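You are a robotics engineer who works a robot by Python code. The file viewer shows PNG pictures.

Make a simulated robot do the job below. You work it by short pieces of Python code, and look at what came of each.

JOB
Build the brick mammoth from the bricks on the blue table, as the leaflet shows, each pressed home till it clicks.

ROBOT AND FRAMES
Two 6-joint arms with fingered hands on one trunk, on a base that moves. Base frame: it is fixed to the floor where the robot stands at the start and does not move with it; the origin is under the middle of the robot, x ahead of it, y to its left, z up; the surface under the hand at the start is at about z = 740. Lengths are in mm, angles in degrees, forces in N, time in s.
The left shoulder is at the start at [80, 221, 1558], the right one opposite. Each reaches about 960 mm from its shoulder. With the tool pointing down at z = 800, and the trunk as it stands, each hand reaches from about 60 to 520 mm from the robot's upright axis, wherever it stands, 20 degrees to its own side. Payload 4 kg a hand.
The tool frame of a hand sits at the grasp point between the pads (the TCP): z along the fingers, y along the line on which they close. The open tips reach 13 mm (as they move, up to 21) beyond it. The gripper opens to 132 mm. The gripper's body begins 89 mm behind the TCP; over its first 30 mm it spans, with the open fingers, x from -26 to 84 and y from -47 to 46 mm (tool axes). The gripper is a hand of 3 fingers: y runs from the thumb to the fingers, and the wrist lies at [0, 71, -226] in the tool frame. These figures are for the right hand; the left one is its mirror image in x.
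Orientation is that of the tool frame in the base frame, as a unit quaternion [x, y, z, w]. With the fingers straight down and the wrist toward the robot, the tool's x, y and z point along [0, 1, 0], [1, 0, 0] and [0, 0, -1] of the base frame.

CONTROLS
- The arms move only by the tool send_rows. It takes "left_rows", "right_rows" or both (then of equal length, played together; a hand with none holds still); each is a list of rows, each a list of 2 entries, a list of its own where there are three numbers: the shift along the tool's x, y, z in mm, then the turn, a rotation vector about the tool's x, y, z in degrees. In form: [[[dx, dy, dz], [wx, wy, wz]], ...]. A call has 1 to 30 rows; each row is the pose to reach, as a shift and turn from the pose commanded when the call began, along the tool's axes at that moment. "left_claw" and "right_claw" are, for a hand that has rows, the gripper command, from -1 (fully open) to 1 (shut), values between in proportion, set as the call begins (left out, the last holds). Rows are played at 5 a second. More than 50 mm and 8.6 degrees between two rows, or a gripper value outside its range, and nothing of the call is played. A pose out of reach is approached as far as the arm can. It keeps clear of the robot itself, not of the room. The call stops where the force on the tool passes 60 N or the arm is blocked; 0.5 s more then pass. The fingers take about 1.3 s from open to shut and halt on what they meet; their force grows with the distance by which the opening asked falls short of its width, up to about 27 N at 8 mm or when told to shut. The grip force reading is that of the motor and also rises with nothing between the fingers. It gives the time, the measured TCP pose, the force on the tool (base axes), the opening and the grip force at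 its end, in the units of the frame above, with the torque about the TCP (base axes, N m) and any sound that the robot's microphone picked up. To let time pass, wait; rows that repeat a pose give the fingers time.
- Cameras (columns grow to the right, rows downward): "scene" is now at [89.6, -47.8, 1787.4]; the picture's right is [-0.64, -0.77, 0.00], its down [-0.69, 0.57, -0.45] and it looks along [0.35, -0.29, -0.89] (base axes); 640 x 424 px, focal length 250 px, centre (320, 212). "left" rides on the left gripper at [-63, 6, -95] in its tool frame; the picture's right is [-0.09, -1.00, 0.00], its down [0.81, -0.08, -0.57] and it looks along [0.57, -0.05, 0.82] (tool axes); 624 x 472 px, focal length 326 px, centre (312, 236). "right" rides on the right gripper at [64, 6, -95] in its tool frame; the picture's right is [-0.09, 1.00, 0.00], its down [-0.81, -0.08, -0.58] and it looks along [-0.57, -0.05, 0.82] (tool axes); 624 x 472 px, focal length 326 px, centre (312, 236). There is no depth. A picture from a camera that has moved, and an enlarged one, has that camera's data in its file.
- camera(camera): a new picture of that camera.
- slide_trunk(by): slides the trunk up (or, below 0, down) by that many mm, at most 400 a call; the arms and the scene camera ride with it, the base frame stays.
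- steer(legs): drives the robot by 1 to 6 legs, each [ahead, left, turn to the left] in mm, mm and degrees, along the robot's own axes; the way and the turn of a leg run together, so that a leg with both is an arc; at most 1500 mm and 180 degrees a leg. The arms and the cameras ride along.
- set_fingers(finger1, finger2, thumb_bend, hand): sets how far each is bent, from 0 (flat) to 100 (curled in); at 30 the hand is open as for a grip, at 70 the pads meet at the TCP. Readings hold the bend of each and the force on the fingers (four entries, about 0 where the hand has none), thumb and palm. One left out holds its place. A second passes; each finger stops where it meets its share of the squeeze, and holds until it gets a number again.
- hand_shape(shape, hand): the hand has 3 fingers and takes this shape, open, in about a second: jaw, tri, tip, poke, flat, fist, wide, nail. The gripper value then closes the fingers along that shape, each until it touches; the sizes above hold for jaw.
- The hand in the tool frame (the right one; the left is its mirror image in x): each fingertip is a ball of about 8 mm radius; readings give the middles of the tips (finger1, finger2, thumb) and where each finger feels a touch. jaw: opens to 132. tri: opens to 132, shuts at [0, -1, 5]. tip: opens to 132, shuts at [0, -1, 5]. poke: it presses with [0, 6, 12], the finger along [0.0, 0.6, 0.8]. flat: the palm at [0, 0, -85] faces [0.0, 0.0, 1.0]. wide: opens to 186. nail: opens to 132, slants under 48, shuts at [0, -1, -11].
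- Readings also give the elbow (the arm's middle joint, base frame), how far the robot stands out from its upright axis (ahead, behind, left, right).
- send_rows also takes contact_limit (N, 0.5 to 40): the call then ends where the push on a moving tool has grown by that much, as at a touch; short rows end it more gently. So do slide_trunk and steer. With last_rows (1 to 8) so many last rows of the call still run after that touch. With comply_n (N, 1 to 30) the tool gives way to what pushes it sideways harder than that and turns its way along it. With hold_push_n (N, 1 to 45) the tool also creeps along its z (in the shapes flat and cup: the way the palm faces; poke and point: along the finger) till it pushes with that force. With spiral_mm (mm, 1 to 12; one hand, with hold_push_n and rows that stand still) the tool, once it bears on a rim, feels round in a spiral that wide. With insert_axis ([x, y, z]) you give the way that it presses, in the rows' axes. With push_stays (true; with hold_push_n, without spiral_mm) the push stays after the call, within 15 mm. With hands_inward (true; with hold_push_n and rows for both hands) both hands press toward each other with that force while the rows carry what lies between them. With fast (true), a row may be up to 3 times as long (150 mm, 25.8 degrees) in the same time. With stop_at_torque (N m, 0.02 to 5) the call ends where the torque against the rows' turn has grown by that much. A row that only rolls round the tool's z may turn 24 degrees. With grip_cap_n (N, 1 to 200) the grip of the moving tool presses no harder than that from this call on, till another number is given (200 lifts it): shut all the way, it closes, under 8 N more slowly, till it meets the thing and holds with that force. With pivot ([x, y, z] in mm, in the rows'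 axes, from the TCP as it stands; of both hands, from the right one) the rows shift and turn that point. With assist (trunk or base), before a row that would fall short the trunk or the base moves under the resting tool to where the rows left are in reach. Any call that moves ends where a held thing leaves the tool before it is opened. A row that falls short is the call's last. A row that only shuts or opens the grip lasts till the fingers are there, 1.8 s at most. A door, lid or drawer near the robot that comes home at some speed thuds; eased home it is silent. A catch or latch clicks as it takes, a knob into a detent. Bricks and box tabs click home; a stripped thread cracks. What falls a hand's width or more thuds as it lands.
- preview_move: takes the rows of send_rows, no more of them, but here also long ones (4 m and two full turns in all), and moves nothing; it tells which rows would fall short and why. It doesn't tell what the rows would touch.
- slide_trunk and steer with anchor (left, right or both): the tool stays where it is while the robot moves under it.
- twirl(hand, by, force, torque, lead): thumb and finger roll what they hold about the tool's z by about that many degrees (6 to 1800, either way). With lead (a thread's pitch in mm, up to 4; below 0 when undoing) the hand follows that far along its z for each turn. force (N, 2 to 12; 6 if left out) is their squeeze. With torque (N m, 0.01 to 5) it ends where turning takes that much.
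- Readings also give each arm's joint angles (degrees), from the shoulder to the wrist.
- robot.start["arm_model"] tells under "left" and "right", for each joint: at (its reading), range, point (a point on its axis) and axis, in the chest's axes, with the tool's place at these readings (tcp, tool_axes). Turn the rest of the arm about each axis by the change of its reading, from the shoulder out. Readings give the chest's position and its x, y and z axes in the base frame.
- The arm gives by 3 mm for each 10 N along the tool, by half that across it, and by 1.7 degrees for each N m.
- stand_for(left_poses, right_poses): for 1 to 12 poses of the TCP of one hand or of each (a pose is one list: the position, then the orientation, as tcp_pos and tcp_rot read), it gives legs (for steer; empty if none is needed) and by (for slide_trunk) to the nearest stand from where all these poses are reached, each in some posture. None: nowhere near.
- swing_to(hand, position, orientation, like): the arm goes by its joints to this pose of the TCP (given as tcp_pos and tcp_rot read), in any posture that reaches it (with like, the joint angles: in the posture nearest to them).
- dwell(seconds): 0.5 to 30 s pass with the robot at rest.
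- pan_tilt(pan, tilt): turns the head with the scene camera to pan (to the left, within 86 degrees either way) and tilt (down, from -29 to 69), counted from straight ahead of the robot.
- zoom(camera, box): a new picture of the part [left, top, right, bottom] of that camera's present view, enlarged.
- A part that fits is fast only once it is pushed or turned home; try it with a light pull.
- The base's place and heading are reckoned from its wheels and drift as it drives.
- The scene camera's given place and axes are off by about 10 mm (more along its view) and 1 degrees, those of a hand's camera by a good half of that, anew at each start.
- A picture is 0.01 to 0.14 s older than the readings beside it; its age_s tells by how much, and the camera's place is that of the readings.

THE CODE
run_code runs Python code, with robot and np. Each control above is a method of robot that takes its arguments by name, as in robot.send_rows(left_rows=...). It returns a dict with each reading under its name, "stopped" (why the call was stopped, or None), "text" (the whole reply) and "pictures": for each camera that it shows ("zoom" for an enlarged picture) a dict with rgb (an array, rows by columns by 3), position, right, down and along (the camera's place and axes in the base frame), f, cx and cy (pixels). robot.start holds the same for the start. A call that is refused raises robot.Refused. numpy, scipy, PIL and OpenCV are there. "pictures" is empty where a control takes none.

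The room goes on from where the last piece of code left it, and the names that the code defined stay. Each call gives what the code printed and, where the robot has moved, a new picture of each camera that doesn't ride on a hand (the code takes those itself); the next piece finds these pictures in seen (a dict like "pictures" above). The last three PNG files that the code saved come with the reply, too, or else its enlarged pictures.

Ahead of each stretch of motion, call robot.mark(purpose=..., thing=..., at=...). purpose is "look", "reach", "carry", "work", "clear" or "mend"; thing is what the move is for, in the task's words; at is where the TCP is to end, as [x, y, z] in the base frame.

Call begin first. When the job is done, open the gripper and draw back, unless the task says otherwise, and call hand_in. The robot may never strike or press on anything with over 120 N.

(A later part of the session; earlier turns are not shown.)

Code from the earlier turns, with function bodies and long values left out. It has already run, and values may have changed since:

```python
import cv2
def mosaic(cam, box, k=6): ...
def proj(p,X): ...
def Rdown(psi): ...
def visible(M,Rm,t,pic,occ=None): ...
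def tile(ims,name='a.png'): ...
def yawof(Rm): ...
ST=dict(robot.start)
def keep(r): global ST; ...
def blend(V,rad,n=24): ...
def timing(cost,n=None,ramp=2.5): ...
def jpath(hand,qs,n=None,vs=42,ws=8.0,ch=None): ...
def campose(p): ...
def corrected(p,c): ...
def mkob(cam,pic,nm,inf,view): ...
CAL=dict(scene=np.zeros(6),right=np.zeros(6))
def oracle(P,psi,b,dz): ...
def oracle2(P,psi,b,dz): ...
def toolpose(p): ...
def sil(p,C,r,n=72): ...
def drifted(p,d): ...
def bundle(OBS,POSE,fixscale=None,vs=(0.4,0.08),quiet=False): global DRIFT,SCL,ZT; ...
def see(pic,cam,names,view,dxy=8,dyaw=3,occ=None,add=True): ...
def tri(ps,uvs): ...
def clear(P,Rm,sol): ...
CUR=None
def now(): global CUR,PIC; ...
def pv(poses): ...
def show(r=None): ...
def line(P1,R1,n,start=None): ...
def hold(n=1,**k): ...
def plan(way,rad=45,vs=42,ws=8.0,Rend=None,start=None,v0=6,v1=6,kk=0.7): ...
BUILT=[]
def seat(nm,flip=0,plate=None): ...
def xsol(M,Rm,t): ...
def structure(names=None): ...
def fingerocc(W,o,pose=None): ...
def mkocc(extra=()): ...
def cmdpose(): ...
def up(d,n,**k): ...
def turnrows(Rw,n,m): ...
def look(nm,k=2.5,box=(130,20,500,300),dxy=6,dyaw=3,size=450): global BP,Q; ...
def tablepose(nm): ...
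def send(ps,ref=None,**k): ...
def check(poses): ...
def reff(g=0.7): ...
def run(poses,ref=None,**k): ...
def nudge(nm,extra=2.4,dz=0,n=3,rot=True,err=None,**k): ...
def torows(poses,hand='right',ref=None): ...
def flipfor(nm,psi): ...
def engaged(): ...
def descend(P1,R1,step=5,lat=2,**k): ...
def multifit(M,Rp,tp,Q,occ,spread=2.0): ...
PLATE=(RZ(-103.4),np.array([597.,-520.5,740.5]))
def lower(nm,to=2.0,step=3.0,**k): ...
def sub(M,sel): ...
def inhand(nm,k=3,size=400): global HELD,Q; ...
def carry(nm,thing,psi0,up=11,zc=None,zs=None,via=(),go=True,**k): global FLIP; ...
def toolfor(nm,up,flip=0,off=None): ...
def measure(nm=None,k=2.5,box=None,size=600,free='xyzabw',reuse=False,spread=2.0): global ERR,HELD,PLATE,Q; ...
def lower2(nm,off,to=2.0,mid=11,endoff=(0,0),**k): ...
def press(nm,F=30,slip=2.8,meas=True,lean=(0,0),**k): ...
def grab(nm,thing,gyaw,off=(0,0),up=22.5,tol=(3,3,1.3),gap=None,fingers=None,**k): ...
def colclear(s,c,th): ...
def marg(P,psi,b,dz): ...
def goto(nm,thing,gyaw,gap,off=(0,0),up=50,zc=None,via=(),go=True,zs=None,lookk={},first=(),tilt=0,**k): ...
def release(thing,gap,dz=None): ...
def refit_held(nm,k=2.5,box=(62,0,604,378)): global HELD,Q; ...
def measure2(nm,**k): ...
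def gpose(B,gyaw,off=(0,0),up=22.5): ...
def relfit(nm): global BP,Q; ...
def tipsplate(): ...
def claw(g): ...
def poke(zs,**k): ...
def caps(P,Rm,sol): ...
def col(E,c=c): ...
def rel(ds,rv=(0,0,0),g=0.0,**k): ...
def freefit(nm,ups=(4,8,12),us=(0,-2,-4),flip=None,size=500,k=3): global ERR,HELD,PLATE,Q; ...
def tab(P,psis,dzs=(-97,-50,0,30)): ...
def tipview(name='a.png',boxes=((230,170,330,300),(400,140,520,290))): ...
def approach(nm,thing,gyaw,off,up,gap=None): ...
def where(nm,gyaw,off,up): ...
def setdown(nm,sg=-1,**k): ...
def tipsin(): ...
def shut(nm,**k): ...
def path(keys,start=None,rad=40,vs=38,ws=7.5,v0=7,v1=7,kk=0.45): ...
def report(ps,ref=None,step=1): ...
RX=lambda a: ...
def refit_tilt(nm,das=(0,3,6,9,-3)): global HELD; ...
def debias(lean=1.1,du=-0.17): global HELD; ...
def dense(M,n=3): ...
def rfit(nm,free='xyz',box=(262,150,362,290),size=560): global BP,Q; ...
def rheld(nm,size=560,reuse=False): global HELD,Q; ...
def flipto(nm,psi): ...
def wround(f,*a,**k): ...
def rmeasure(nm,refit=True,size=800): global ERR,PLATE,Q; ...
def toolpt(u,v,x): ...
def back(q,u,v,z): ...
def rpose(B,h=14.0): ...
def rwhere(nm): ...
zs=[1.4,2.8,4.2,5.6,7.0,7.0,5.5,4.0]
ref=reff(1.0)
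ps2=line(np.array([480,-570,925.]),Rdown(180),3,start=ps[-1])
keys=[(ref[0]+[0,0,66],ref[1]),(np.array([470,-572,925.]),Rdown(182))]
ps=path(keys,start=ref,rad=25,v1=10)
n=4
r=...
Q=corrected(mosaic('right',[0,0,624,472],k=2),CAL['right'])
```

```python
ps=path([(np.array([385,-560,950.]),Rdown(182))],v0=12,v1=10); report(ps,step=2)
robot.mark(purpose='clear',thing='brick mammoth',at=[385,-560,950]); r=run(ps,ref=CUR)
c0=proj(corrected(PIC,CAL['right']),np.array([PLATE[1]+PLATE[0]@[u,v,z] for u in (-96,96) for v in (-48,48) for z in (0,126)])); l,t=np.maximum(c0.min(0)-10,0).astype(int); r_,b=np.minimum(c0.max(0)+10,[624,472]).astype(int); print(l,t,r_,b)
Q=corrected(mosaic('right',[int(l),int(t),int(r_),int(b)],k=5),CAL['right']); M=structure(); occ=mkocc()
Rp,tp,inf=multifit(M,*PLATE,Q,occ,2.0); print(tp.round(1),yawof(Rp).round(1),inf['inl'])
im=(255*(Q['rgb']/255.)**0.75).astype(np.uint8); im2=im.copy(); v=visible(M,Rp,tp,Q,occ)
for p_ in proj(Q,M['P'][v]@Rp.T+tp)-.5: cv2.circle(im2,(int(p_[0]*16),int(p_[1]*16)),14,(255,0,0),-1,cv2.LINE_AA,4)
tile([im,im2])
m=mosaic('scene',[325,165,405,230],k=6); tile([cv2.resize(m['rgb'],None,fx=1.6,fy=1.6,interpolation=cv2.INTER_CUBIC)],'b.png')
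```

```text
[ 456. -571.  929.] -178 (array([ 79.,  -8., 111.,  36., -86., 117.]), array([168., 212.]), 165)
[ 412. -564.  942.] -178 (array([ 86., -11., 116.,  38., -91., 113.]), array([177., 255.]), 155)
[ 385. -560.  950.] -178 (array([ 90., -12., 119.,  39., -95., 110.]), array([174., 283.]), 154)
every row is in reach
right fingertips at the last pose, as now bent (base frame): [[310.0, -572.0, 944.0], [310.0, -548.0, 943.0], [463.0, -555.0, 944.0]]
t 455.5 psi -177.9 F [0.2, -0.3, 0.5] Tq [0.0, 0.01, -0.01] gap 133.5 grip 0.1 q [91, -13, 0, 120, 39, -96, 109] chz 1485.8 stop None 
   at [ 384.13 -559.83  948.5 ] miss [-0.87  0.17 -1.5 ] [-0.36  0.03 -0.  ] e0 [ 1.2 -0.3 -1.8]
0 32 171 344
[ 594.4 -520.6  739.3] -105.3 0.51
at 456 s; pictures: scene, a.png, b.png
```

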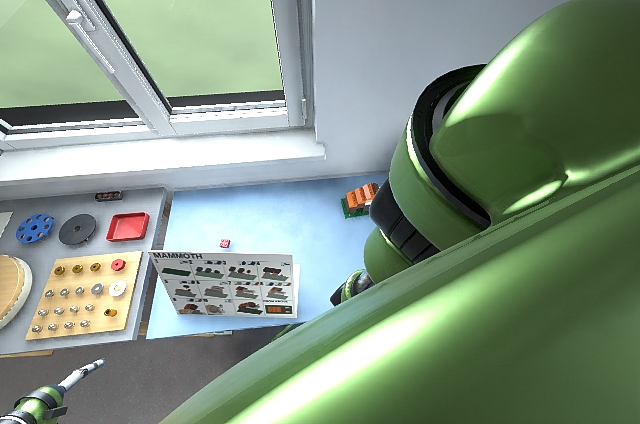

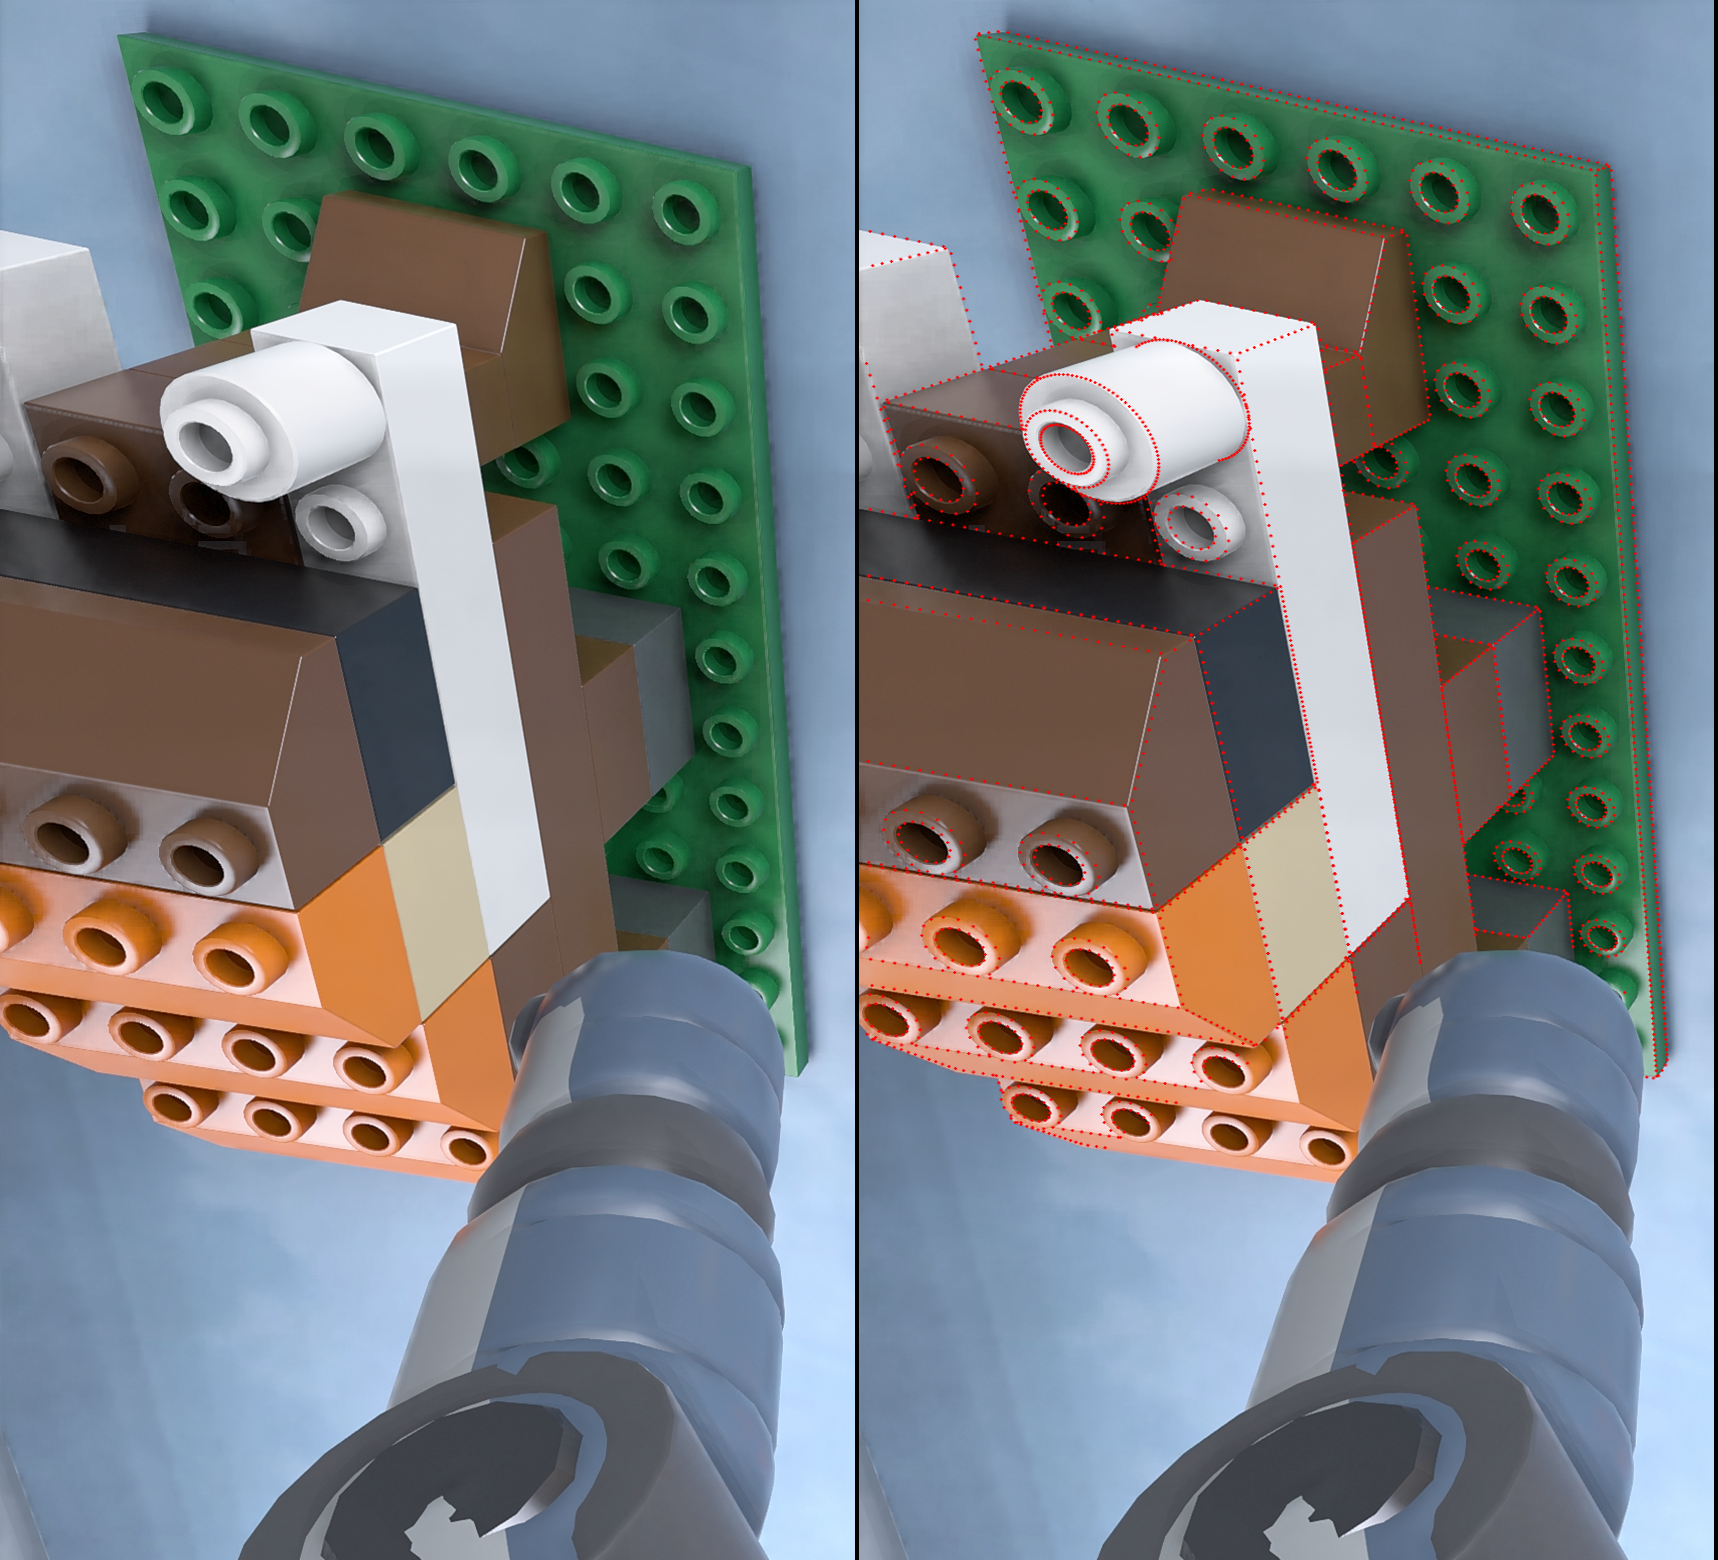

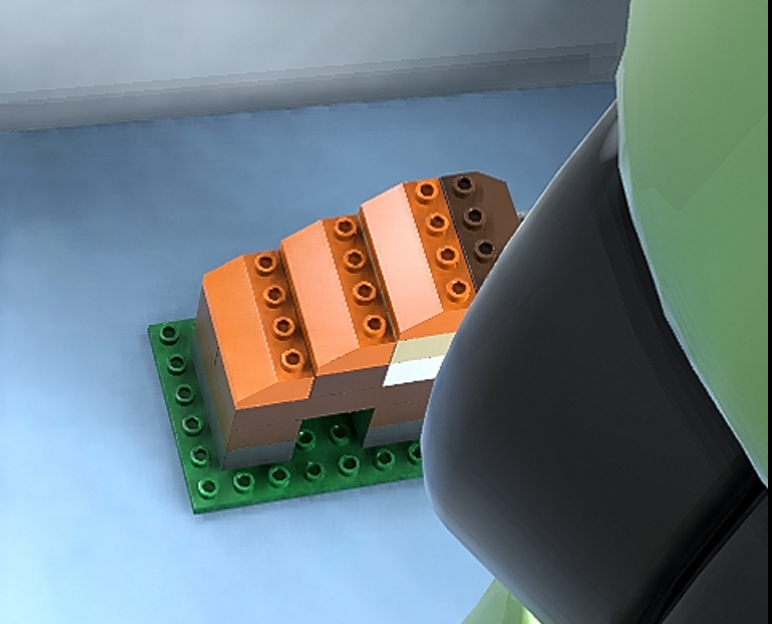

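Request:
hand_in()

```text
Handed in.
```

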